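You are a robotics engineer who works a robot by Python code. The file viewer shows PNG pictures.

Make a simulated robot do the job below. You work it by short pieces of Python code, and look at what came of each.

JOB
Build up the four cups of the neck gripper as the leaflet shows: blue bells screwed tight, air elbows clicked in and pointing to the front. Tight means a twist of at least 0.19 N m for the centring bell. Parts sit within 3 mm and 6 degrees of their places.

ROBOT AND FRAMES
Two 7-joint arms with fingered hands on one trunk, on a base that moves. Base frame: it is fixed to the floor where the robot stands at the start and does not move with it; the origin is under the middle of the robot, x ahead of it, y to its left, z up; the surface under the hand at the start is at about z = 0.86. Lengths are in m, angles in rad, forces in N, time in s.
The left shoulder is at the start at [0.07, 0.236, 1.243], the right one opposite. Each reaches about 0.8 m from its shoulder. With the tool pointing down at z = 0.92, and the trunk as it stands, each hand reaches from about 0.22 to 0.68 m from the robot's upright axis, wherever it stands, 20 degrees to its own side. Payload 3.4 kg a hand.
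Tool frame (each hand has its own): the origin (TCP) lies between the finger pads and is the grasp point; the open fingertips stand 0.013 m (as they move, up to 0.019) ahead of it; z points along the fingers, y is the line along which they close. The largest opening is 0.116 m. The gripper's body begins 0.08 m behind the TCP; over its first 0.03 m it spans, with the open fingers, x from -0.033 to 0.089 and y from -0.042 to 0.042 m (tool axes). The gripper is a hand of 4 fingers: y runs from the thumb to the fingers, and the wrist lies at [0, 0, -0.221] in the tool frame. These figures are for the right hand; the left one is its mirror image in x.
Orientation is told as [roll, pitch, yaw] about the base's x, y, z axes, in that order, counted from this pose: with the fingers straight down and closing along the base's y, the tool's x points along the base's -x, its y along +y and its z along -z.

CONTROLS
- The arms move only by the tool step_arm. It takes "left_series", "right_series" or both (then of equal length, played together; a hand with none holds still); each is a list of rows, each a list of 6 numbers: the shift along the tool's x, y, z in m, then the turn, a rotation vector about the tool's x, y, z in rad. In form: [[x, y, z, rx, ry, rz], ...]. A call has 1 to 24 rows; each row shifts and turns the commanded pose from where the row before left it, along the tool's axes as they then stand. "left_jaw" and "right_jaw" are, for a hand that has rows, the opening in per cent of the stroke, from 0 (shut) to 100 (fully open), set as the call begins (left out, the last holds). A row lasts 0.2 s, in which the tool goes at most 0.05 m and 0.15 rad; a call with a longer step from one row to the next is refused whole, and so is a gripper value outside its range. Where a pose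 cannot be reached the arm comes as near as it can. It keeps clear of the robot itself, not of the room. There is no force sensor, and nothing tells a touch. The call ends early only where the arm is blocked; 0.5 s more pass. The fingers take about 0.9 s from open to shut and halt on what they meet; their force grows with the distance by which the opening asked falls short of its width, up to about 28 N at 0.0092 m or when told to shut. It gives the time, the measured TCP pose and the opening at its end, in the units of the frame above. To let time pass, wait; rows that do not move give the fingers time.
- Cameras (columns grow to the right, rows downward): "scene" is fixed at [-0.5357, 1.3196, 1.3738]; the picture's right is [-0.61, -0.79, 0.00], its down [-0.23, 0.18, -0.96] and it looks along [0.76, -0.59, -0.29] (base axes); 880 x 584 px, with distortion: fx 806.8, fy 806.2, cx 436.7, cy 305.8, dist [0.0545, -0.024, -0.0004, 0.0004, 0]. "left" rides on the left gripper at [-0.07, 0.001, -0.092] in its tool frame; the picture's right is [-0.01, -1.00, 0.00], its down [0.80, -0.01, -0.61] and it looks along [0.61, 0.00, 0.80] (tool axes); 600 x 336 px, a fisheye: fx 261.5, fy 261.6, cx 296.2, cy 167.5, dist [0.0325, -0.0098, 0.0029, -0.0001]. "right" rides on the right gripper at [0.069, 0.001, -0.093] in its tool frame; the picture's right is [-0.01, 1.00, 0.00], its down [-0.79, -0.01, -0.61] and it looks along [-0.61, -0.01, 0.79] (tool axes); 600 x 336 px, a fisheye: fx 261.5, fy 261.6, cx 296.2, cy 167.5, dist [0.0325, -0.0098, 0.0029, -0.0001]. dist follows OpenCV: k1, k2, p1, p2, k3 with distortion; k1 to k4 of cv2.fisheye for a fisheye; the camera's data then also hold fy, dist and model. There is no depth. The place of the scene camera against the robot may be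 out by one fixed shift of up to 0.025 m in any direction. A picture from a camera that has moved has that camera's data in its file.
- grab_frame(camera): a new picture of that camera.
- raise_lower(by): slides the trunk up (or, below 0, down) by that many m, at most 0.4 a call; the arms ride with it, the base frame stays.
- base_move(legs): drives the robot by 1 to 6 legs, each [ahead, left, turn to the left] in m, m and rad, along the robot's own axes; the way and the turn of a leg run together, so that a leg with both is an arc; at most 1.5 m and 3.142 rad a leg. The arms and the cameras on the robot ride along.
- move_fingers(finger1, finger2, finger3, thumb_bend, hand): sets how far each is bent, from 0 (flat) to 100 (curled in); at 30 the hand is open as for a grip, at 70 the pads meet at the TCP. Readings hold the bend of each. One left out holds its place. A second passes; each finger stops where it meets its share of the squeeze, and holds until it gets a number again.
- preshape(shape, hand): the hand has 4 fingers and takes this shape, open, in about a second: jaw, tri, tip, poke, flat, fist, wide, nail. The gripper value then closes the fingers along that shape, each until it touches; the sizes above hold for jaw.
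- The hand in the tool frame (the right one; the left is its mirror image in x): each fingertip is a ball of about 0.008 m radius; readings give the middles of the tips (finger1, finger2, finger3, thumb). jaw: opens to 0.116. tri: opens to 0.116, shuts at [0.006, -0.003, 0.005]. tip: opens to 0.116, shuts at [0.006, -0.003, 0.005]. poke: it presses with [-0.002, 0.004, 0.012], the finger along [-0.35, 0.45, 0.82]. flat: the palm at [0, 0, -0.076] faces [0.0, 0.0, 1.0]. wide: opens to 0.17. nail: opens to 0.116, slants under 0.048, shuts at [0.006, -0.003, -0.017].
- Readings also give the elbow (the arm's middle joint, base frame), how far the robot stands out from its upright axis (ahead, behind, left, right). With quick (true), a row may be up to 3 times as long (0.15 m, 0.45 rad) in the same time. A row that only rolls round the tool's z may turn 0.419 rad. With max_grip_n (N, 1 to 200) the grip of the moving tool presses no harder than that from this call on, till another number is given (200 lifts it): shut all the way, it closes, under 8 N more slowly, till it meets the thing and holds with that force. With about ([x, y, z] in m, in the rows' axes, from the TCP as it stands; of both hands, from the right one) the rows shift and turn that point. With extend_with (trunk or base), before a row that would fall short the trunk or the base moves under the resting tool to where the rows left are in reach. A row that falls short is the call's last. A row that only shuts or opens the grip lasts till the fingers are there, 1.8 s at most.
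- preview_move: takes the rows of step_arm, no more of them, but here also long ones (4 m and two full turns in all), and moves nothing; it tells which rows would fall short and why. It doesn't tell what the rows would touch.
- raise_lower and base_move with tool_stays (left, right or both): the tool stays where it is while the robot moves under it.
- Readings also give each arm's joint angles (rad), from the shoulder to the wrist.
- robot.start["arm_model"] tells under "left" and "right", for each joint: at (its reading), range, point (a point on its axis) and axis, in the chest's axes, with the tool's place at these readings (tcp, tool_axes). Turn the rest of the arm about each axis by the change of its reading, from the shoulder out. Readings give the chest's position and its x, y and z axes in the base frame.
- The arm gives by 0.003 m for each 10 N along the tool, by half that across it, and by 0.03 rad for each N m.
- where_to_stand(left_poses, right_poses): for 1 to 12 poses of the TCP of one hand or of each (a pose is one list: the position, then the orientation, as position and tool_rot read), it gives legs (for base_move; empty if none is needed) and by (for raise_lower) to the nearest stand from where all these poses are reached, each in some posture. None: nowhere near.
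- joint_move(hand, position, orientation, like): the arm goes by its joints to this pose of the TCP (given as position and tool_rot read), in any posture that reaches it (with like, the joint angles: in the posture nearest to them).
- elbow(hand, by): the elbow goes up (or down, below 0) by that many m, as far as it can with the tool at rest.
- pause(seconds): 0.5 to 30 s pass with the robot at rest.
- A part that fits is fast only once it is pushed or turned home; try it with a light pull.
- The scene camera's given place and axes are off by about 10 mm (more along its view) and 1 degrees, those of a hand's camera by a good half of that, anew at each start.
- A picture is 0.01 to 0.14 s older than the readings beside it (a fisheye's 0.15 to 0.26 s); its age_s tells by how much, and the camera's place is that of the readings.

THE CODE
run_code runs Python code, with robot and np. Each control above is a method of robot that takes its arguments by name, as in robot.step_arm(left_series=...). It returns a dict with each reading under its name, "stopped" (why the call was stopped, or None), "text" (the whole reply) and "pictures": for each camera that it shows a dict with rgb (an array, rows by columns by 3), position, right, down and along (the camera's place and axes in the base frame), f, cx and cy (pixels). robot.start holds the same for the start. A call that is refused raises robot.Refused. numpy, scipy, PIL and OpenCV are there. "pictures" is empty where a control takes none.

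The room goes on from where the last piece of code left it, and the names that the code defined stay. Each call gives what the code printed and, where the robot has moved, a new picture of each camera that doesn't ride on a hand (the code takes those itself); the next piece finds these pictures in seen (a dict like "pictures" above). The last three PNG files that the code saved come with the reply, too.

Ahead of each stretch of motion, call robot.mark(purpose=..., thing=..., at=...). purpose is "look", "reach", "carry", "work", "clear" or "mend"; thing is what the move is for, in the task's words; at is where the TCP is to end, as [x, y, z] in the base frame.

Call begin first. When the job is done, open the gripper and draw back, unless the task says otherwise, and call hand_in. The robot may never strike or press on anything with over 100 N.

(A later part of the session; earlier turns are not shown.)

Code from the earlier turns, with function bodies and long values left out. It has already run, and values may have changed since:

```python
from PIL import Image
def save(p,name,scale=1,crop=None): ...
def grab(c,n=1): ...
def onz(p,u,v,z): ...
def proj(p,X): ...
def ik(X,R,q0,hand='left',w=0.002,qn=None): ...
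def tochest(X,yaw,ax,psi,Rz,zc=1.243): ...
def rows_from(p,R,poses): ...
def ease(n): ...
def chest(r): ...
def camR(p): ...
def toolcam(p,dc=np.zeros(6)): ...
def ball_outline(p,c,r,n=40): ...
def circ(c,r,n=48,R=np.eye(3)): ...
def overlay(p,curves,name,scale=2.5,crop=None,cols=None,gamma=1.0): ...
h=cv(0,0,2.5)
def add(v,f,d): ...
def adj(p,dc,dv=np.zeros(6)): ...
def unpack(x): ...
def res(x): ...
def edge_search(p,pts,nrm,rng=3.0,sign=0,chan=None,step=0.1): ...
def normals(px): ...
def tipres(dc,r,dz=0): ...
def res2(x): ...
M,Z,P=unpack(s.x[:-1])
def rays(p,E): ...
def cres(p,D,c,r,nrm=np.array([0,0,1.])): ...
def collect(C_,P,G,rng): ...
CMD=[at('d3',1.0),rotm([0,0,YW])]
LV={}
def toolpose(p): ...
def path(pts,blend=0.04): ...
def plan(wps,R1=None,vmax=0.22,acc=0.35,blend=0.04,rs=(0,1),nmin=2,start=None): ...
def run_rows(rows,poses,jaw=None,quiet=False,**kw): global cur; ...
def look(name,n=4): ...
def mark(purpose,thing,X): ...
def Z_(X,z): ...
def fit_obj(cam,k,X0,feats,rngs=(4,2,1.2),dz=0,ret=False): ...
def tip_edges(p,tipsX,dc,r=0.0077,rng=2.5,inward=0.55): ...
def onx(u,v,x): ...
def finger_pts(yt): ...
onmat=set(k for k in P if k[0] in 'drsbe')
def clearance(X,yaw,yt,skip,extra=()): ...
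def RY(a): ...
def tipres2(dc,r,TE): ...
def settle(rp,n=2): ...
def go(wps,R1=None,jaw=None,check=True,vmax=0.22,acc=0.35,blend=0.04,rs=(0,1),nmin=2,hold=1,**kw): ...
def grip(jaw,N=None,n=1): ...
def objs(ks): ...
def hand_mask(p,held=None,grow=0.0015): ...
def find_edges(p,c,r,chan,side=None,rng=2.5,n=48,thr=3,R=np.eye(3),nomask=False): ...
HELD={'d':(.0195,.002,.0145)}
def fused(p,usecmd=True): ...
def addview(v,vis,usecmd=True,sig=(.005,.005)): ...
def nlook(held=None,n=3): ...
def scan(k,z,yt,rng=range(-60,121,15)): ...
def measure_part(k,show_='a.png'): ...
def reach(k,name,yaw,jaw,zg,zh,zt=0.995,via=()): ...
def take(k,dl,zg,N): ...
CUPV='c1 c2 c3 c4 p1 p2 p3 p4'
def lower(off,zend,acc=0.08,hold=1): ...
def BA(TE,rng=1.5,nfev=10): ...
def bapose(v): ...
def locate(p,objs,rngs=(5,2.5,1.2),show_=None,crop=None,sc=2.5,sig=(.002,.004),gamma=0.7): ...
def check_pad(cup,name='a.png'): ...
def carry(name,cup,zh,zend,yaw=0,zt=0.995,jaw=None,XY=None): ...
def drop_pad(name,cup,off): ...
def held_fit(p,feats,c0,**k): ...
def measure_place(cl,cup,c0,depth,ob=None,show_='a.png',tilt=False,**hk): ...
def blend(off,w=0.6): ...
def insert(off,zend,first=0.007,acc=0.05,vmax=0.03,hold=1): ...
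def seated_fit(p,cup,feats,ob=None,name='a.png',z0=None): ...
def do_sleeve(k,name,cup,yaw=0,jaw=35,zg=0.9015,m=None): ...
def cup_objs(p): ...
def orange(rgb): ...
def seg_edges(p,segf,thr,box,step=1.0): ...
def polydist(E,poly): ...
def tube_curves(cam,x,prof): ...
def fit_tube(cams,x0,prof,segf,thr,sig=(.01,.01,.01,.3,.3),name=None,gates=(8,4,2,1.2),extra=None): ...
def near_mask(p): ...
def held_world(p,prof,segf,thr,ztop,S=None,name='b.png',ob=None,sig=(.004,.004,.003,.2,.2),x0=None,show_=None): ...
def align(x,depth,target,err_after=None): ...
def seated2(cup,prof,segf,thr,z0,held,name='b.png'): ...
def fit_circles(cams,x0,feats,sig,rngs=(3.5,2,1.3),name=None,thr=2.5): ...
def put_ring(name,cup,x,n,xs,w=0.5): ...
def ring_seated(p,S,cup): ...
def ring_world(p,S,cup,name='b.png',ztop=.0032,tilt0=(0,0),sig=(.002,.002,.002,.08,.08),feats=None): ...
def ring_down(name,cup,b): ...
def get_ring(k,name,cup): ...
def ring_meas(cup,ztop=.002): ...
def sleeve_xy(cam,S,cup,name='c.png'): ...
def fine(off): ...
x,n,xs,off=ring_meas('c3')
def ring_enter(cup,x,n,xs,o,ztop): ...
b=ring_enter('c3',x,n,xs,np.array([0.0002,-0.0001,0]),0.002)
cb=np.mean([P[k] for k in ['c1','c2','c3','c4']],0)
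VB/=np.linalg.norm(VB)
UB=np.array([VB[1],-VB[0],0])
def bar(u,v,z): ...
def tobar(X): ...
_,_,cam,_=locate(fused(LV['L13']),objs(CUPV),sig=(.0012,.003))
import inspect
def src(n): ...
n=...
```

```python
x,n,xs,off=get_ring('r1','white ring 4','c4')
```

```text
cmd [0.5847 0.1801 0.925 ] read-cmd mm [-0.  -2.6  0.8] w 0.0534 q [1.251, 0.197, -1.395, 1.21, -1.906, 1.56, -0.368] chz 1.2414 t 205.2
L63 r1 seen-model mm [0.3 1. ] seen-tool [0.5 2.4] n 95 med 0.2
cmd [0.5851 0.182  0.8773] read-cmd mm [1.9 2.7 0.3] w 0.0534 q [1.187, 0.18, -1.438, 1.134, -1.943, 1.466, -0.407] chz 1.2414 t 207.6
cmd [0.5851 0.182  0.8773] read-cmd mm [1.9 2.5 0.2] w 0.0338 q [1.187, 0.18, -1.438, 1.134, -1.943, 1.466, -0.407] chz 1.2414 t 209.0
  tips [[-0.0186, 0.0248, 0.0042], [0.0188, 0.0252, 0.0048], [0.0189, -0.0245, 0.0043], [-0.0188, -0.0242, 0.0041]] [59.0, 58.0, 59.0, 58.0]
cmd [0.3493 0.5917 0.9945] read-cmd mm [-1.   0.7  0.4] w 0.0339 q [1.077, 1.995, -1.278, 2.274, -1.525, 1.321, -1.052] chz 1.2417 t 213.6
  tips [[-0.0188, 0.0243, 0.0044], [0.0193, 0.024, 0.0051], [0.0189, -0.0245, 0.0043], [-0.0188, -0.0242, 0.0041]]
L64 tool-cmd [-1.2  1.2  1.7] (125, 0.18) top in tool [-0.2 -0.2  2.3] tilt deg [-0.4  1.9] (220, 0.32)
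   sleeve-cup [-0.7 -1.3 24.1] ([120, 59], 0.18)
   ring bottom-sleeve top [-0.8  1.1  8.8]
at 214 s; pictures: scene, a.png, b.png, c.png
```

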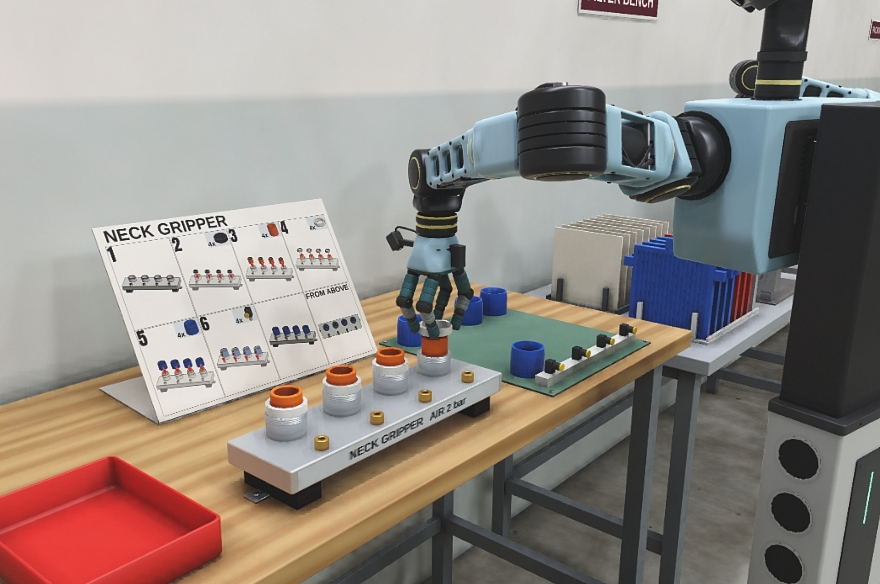

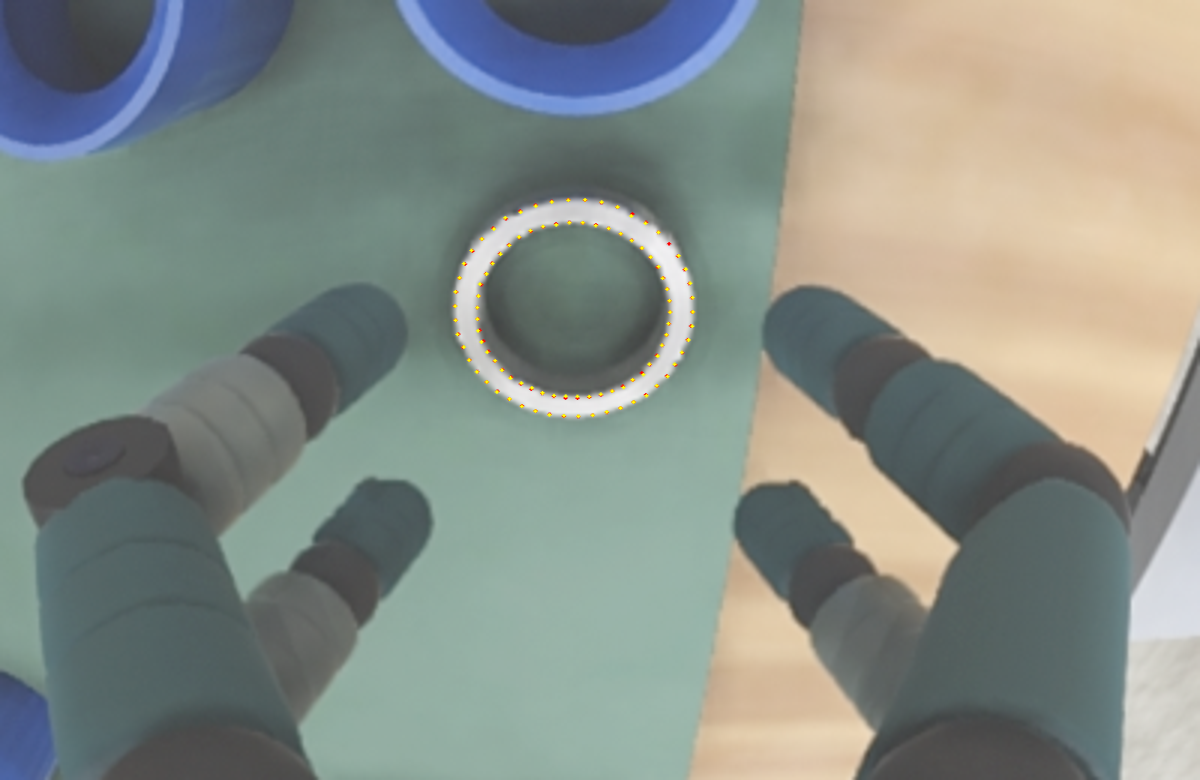

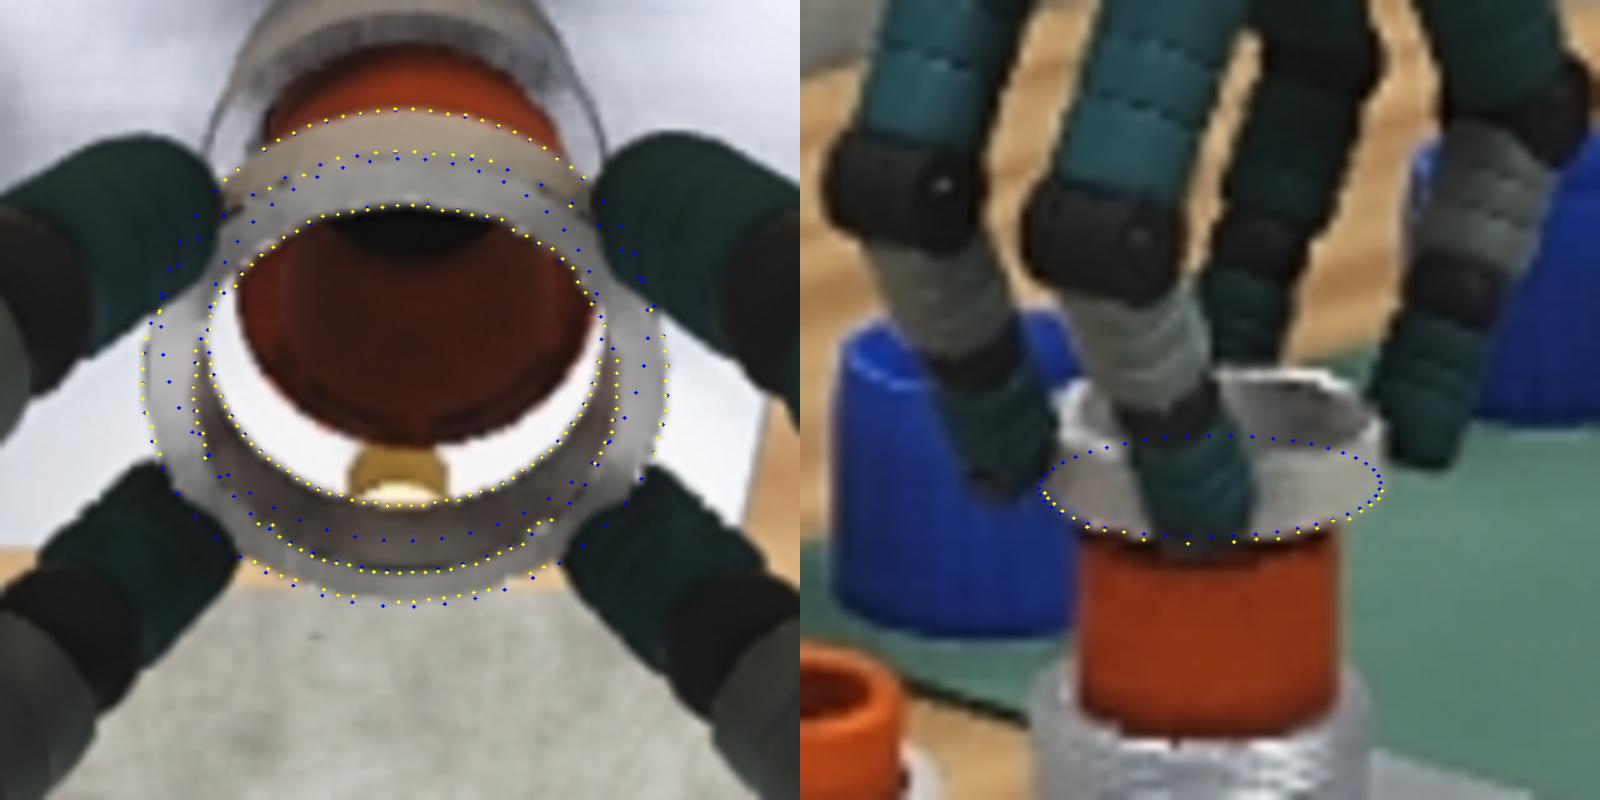

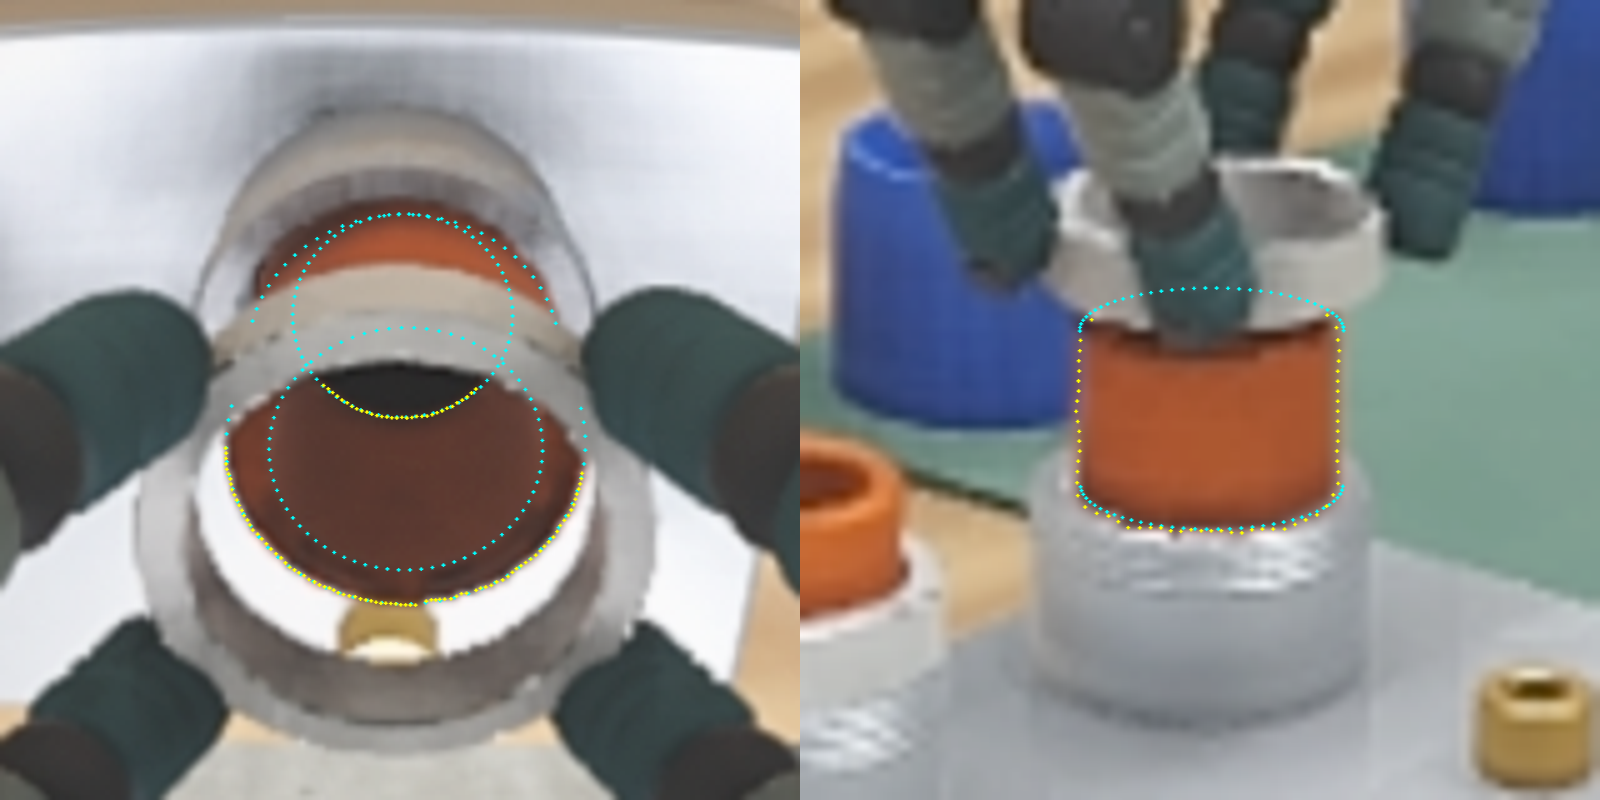

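```python
AIM=np.array([0.0003,0,0.0043])
fine(off-np.array([-0.0003,0.0011,0]))
x,n,xs,off=ring_meas('c4')
```

```text
cmd [0.3501 0.5917 0.99  ] read-cmd mm [0.4 2.4 2. ] w 0.0339 q [1.07, 1.981, -1.283, 2.262, -1.534, 1.311, -1.051] chz 1.2417 t 214.9
L65 tool-cmd [0.2 1.  1.6] (125, 0.19) top in tool [-0.  -0.3  2.9] tilt deg [1.6 1.8] (202, 0.28)
   sleeve-cup [-0.6 -1.2 24.4] ([119, 50], 0.19)
   ring bottom-sleeve top [1.2 1.  3.2]
at 215 s; pictures: scene, b.png, c.png
```

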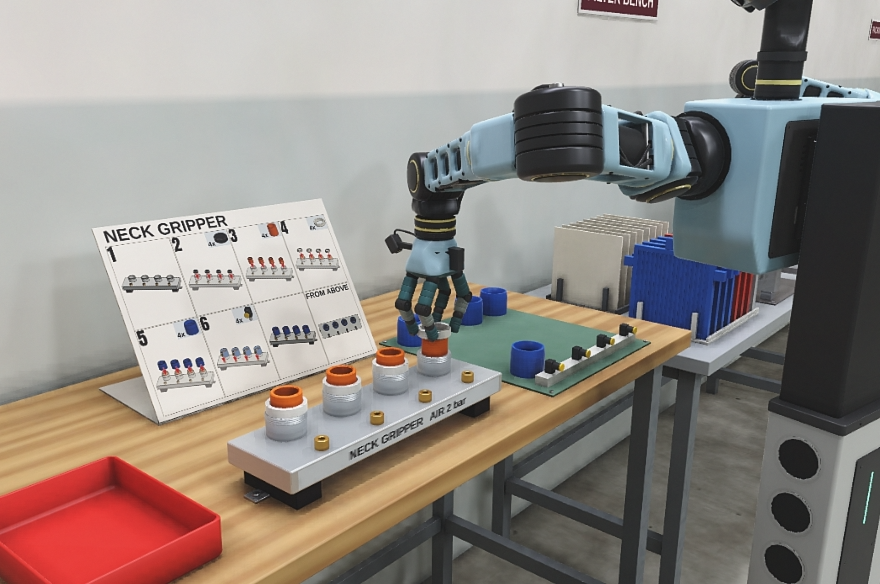

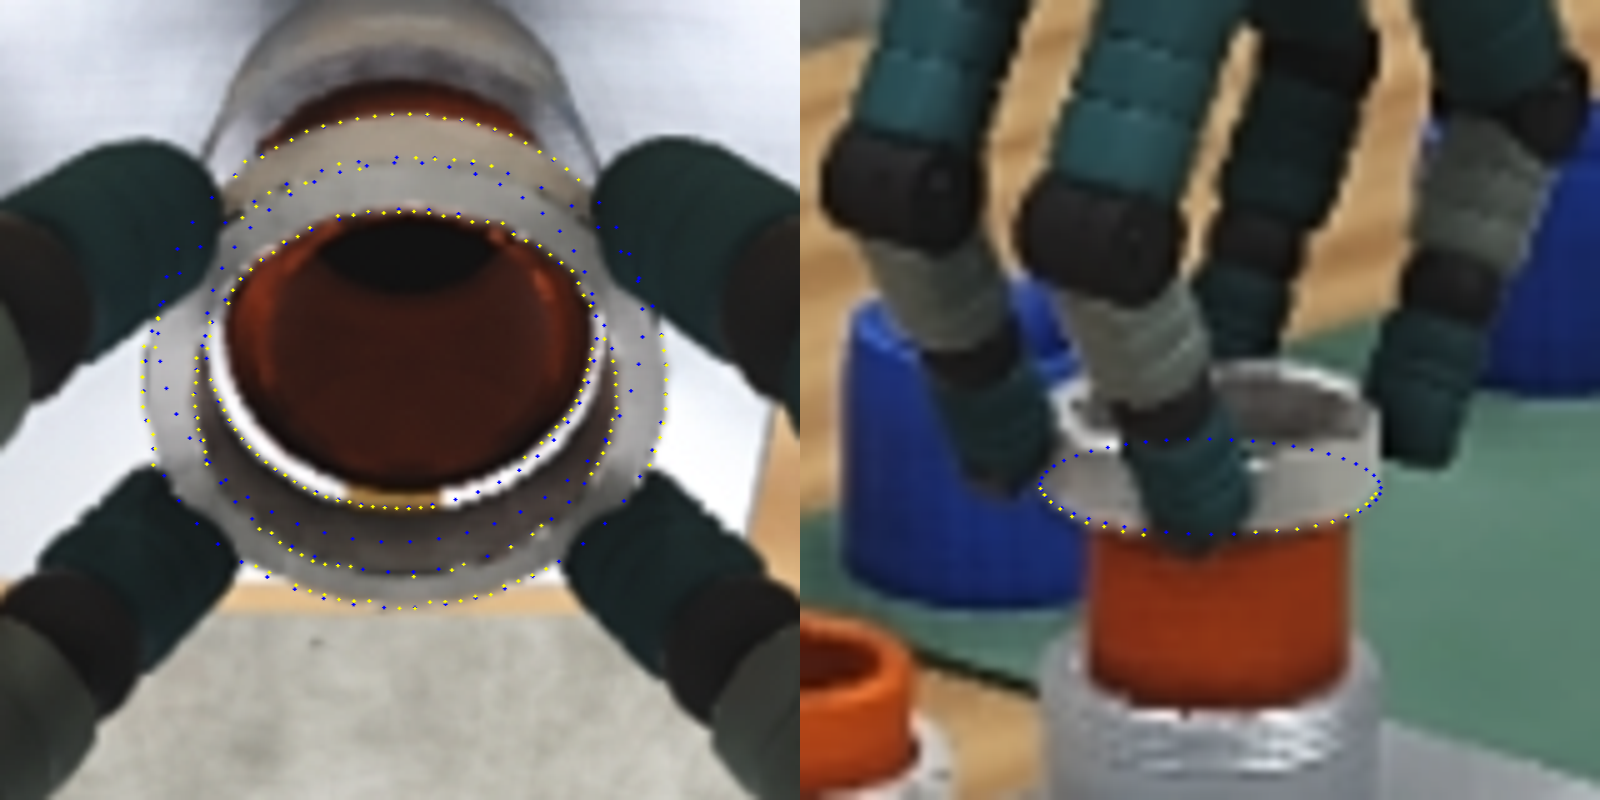

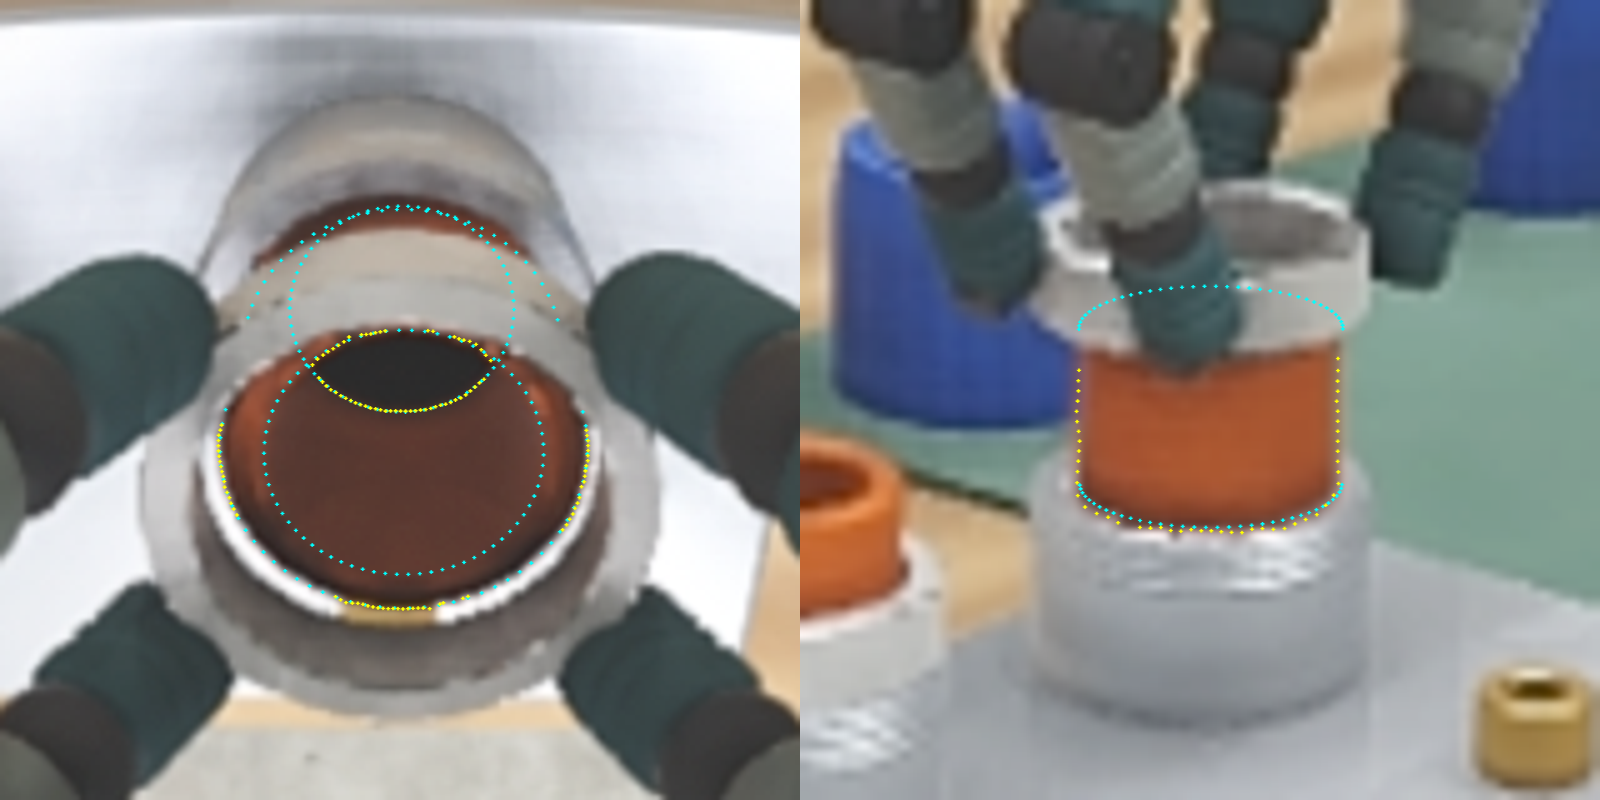

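```python
b=ring_enter('c4',x,n,xs,np.array([0.0008,0.0008,0]),0.003)
ring_down('white ring 4','c4',b)
```

```text
cmd [0.3493 0.5909 0.9837] read-cmd mm [0.4 0.3 1.5] w 0.0339 q [1.059, 1.977, -1.297, 2.265, -1.548, 1.292, -1.044] chz 1.2417 t 216.0
L66 tool-cmd [-0.5  1.   2.4] (125, 0.18) top in tool [ 0.  -0.2  3.2] tilt deg [-0.2  1. ] (190, 0.26)
   ring bottom-cup [-0.8 -1.3 22. ]
cmd [0.35   0.5921 0.9621] read-cmd mm [0.5 0.2 2. ] w 0.0335 q [1.026, 1.951, -1.339, 2.248, -1.593, 1.23, -1.033] chz 1.2417 t 217.7
cmd [0.35   0.5921 0.9621] read-cmd mm [-0.7  0.7  0.7] w 0.0537 q [1.025, 1.951, -1.34, 2.246, -1.595, 1.229, -1.031] chz 1.2417 t 218.9
  tips [[-0.019, 0.0351, 0.0056], [0.0192, 0.0346, 0.0044], [0.0195, -0.0352, 0.0051], [-0.0183, -0.036, 0.0055]] [51.0, 52.0, 52.0, 51.0]
   ring off [ 0.6 -1. ] top 0.9610 (81, 0.2) tool-cmd [0.3 0.2 0.8]
at 219 s; pictures: scene, b.png, a.png, c.png
```

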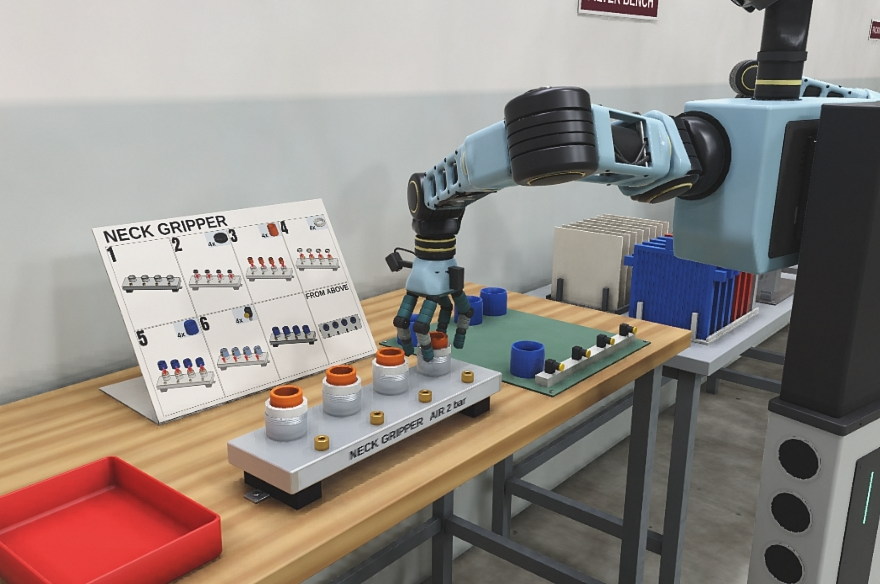

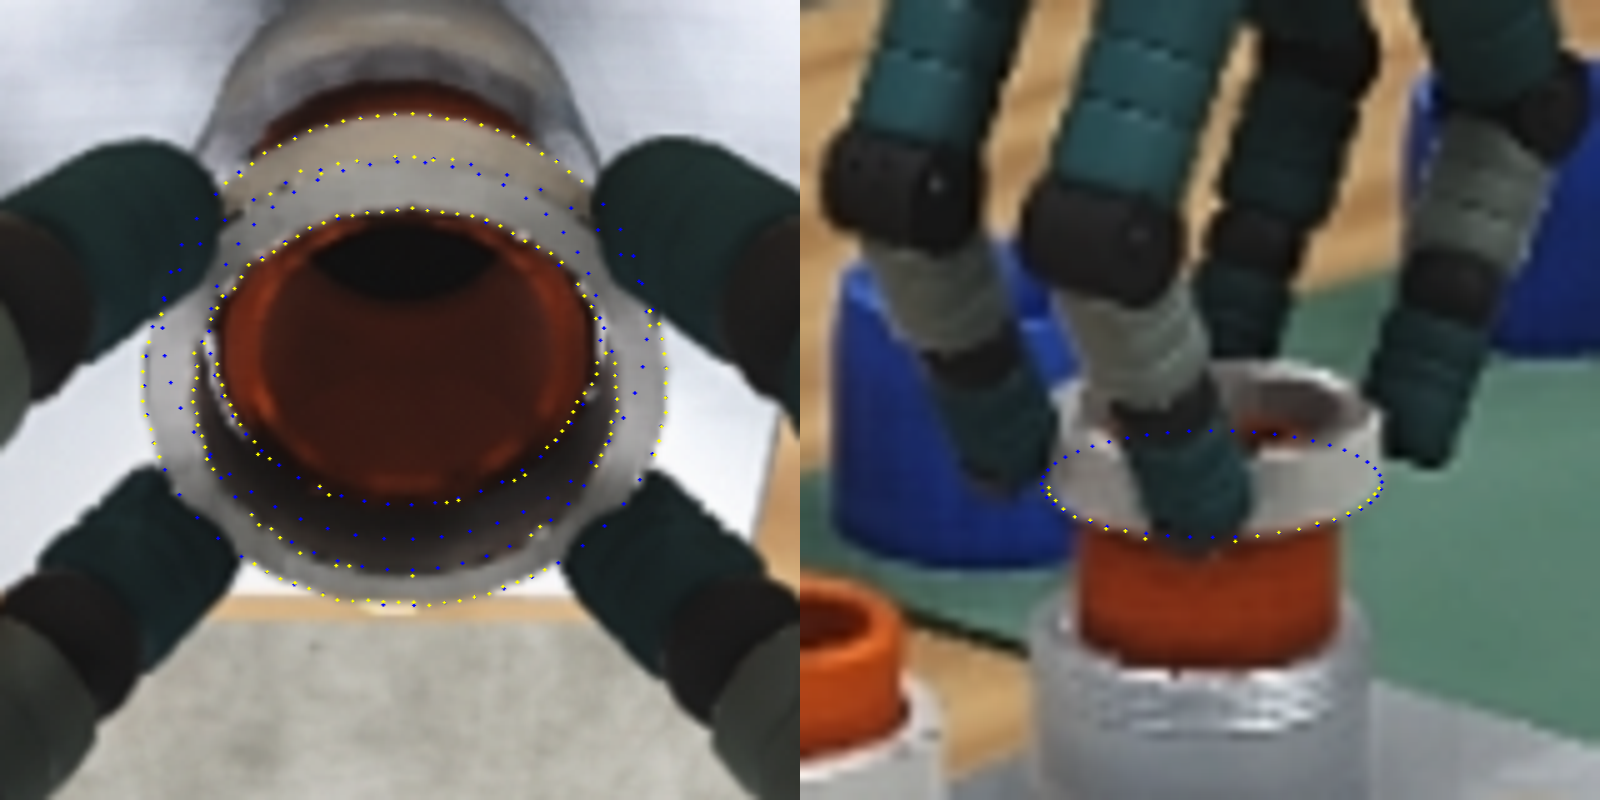

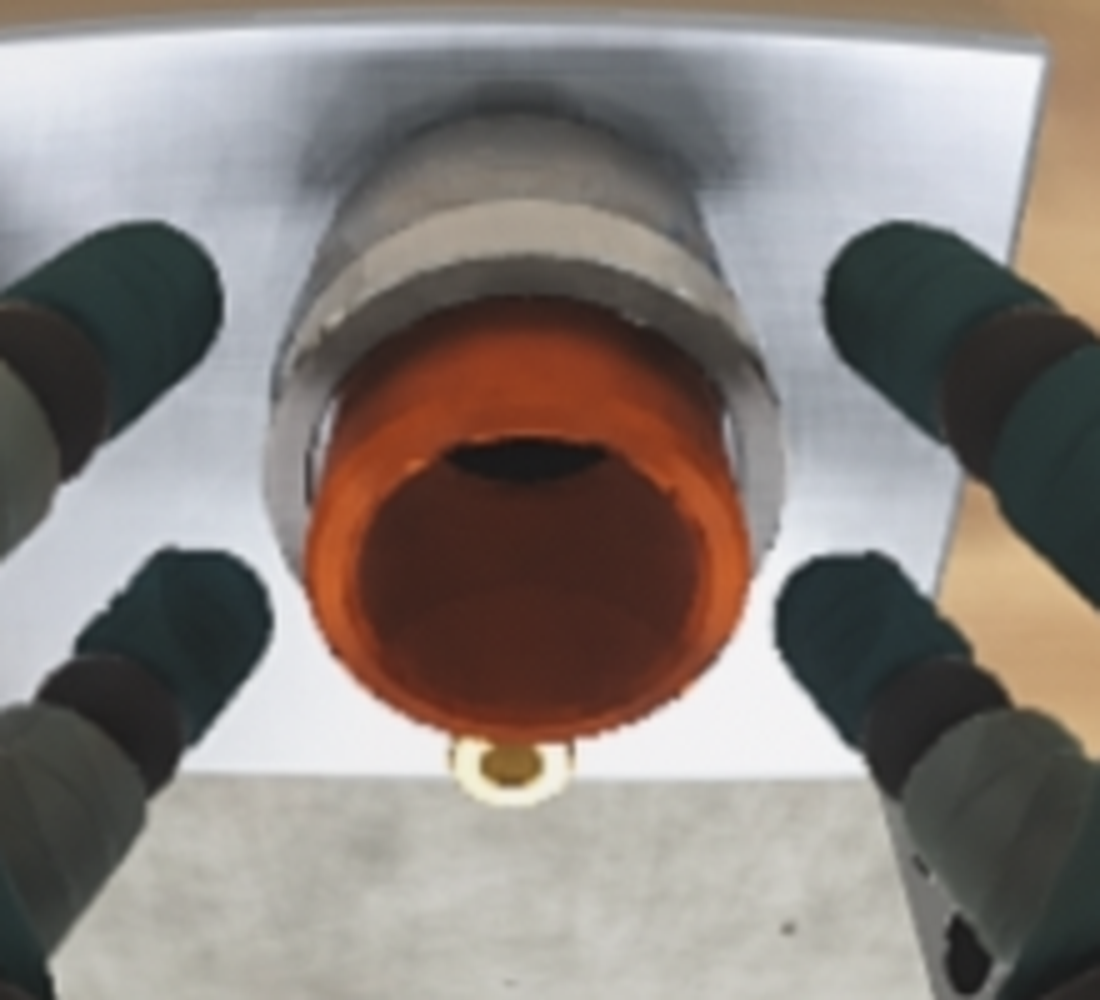

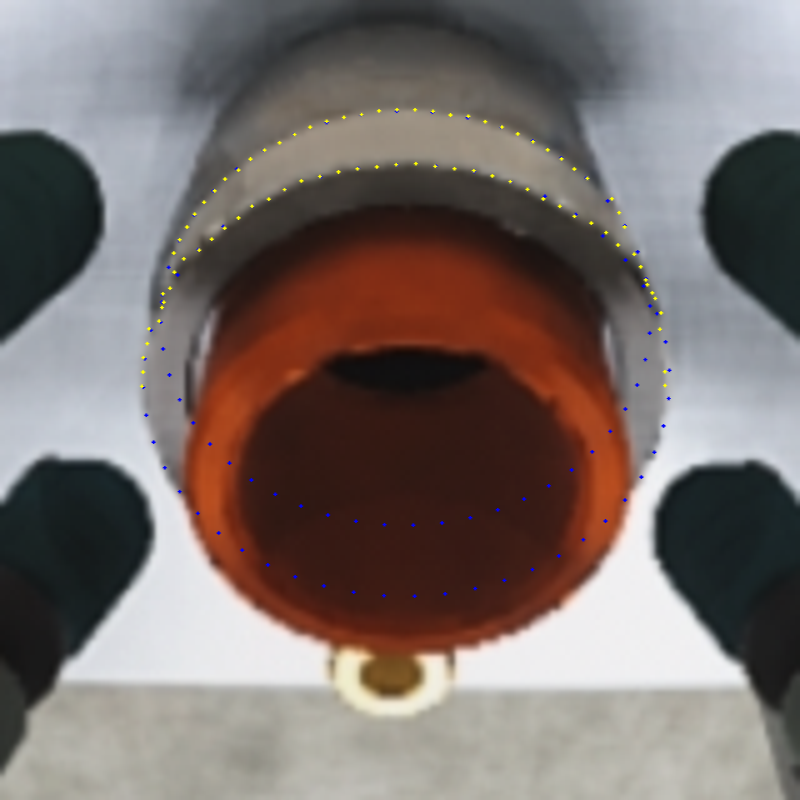

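```python
S=grab('scene',12)
save(S,'a.png',5,(90,195,380,425))
save(S,'b.png',7,(380,270,600,400))
ims=[]
for k in ['L63','L60','L56','L52']:
    if k in LV: print(k,LV[k]['cmd'][0])
for k,p in LV.items():
    if 'cmd' in p and p['cmd'][0][1]<0.5: print(k,p['cmd'][0].round(3),end='; ')
save(LV['L63'],'c.png',2.5)
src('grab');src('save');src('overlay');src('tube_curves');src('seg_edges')
```

```text
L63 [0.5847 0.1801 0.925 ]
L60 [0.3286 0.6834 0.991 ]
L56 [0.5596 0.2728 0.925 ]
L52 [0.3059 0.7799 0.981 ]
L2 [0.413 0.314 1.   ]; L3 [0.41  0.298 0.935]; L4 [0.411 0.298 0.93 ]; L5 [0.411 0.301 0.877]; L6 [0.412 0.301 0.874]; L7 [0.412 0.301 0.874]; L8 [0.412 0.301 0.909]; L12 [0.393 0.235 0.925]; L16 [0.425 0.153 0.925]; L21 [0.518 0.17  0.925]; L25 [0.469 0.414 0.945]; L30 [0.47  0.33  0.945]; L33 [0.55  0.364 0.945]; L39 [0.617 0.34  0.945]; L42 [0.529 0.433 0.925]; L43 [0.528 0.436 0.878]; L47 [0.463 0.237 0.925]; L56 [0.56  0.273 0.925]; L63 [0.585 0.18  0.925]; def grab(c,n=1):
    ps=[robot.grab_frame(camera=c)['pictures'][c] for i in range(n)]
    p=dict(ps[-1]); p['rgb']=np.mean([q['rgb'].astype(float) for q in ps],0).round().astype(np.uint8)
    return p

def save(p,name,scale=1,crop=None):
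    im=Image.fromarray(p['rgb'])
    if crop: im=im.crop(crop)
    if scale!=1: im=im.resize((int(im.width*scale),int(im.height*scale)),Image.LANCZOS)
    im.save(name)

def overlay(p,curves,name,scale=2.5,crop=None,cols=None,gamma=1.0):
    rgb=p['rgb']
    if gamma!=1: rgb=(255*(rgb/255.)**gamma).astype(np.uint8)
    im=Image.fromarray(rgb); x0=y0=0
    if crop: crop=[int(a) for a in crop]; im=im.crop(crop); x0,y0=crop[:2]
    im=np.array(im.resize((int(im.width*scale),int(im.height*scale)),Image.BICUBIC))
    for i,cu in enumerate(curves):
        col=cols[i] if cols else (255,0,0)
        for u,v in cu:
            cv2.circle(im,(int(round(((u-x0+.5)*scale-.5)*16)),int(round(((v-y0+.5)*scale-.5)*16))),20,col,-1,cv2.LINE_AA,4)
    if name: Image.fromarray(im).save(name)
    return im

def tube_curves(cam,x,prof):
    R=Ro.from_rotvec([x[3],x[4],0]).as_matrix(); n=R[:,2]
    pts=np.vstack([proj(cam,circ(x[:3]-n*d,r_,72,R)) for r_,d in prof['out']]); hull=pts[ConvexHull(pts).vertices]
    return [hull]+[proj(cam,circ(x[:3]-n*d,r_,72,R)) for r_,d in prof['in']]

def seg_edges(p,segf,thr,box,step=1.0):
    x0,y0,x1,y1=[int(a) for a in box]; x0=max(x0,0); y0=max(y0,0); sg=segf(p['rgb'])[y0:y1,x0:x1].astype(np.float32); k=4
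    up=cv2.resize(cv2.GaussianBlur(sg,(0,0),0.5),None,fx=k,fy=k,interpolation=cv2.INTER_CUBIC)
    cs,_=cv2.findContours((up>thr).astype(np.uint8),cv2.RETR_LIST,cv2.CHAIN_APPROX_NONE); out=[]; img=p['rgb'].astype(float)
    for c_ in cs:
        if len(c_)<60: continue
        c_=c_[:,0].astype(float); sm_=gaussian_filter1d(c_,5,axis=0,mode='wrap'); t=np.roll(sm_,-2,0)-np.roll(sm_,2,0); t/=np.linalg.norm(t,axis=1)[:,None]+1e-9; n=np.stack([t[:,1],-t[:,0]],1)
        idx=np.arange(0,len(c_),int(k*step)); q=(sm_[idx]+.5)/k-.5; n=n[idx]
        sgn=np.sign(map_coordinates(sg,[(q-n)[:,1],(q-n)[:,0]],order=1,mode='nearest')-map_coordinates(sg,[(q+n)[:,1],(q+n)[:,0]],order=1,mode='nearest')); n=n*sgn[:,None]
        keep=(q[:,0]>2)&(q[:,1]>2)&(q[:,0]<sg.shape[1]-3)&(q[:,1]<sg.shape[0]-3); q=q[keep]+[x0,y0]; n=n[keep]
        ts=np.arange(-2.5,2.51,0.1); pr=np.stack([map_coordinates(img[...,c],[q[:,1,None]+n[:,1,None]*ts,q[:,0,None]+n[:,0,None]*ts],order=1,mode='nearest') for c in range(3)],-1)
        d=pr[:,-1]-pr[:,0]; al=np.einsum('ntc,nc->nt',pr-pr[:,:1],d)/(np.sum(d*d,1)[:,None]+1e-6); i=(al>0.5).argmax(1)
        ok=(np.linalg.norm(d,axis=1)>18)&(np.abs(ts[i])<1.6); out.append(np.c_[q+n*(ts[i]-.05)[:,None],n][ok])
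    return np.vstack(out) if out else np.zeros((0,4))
at 219 s; pictures: a.png, b.png, c.png
```

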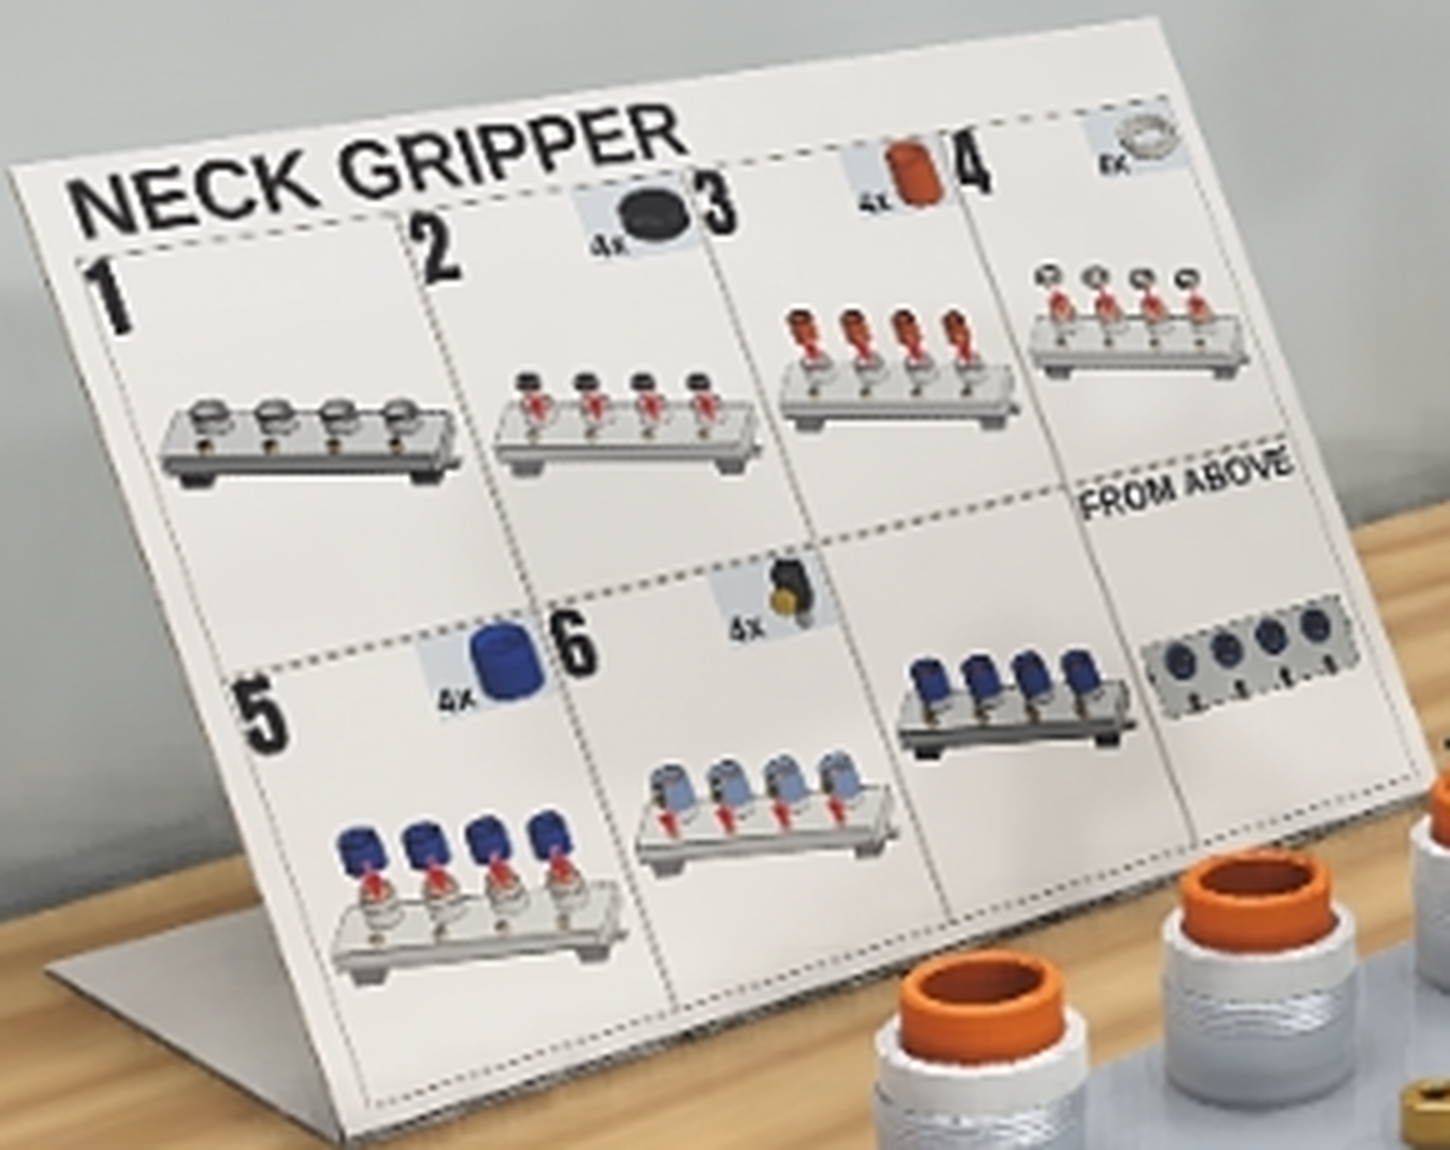

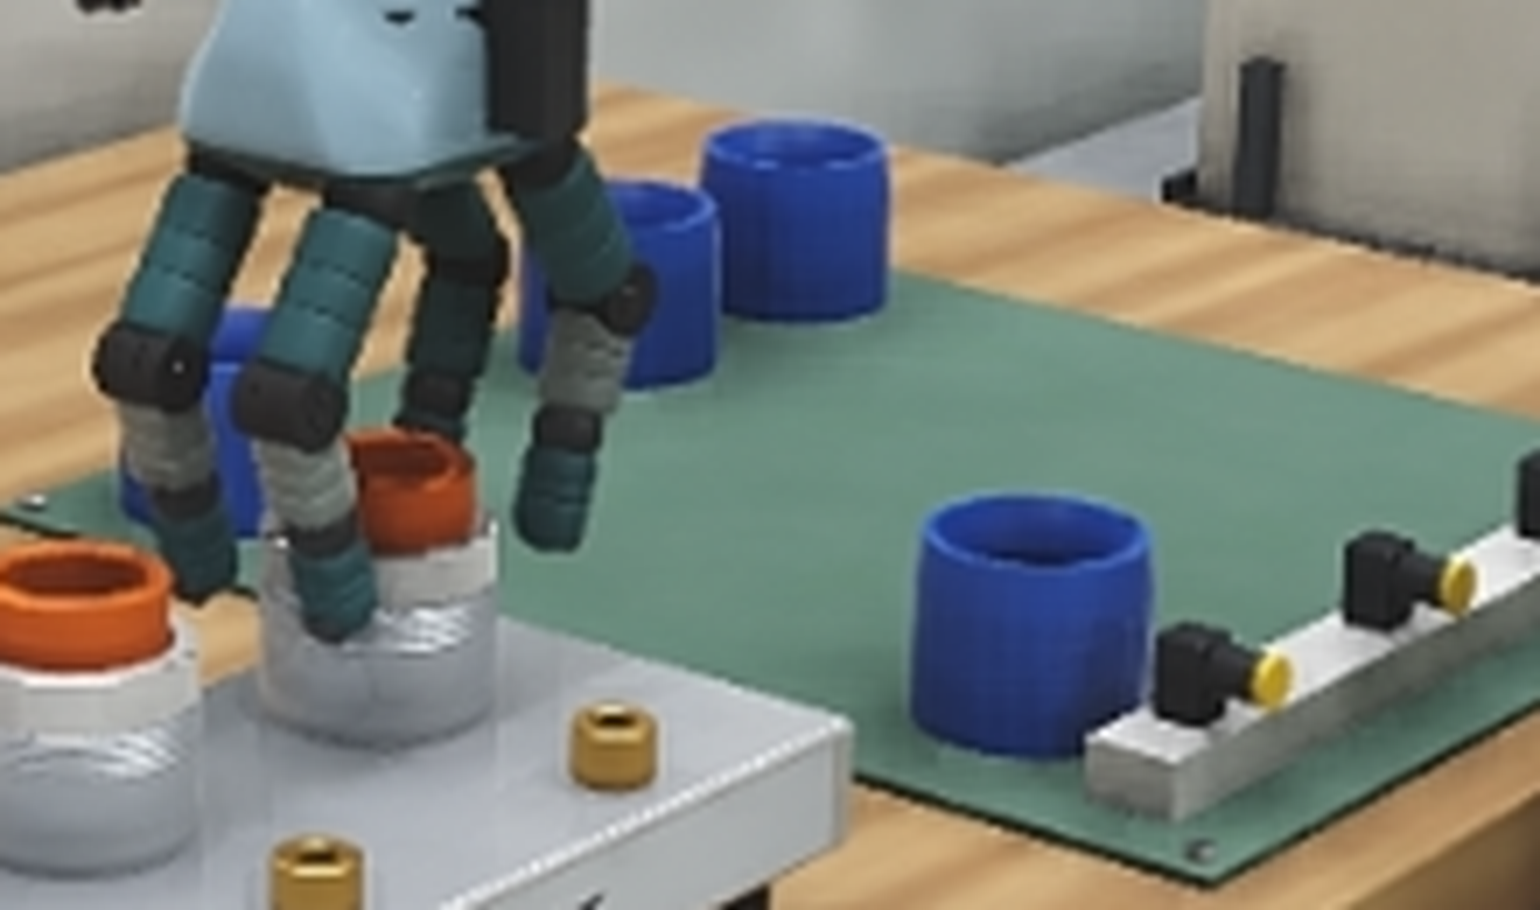

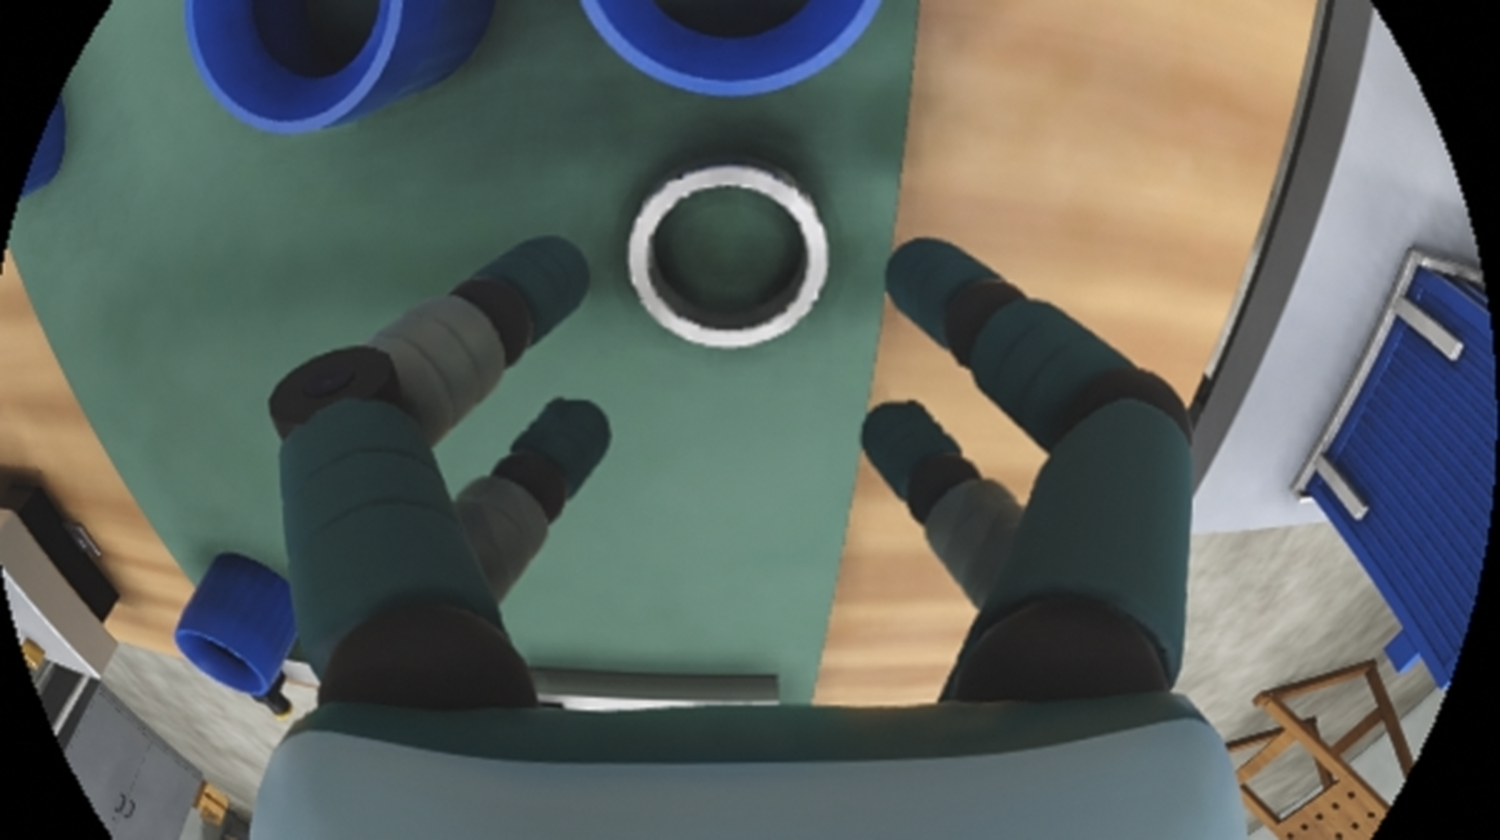

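```python
def crop_at(p,X,hw,size=500,gamma=0.7,curves=(),cols=None,mount='L'):
    cam=adj(fused(p) if 'cmd' in p else p,M[mount]); c=proj(cam,X)[0]
    return overlay(cam,[proj(cam,a) for a in curves],None,size/(2*hw),(int(c[0])-hw,int(c[1])-hw,int(c[0])+hw,int(c[1])+hw),cols=cols,gamma=gamma)[:size,:size]
out=[]
for k,p in LV.items():
    if 'cmd' not in p: continue
    cam=adj(fused(p),M['L'])
    for b in ['b1','b2','b3','b4']:
        X=Z_(P[b],0.89); d=np.linalg.norm(X-cam['position']); px=proj(cam,X)[0]
        if (X-cam['position'])@cam['along']>0 and d<0.26 and 40<px[1]<260 and 50<px[0]<550: out.append((k,b,round(d,3),px.round()))
print(out)
ims=[crop_at(LV[k],Z_(P[b],0.89),70,400) for k,b,_,_ in out[:16]]
ims=[np.pad(a,((0,400-a.shape[0]),(0,400-a.shape[1]),(0,0))) for a in ims]
while len(ims)%4: ims.append(ims[0]*0)
Image.fromarray(np.vstack([np.hstack(ims[i:i+4]) for i in range(0,len(ims),4)])).save('a.png')
```

```text
[('L4', 'b1', np.float64(0.193), array([153., 141.])), ('L5', 'b1', np.float64(0.157), array([121., 192.])), ('L6', 'b1', np.float64(0.157), array([119., 195.])), ('L7', 'b1', np.float64(0.157), array([120., 194.])), ('L8', 'b1', np.float64(0.178), array([144., 160.])), ('L12', 'b1', np.float64(0.216), array([ 87., 126.])), ('L25', 'b1', np.float64(0.24), array([299., 219.])), ('L30', 'b1', np.float64(0.239), array([207., 206.])), ('L39', 'b3', np.float64(0.207), array([297., 180.])), ('L47', 'b1', np.float64(0.256), array([105., 197.]))]
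at 219 s; pictures: a.png
```

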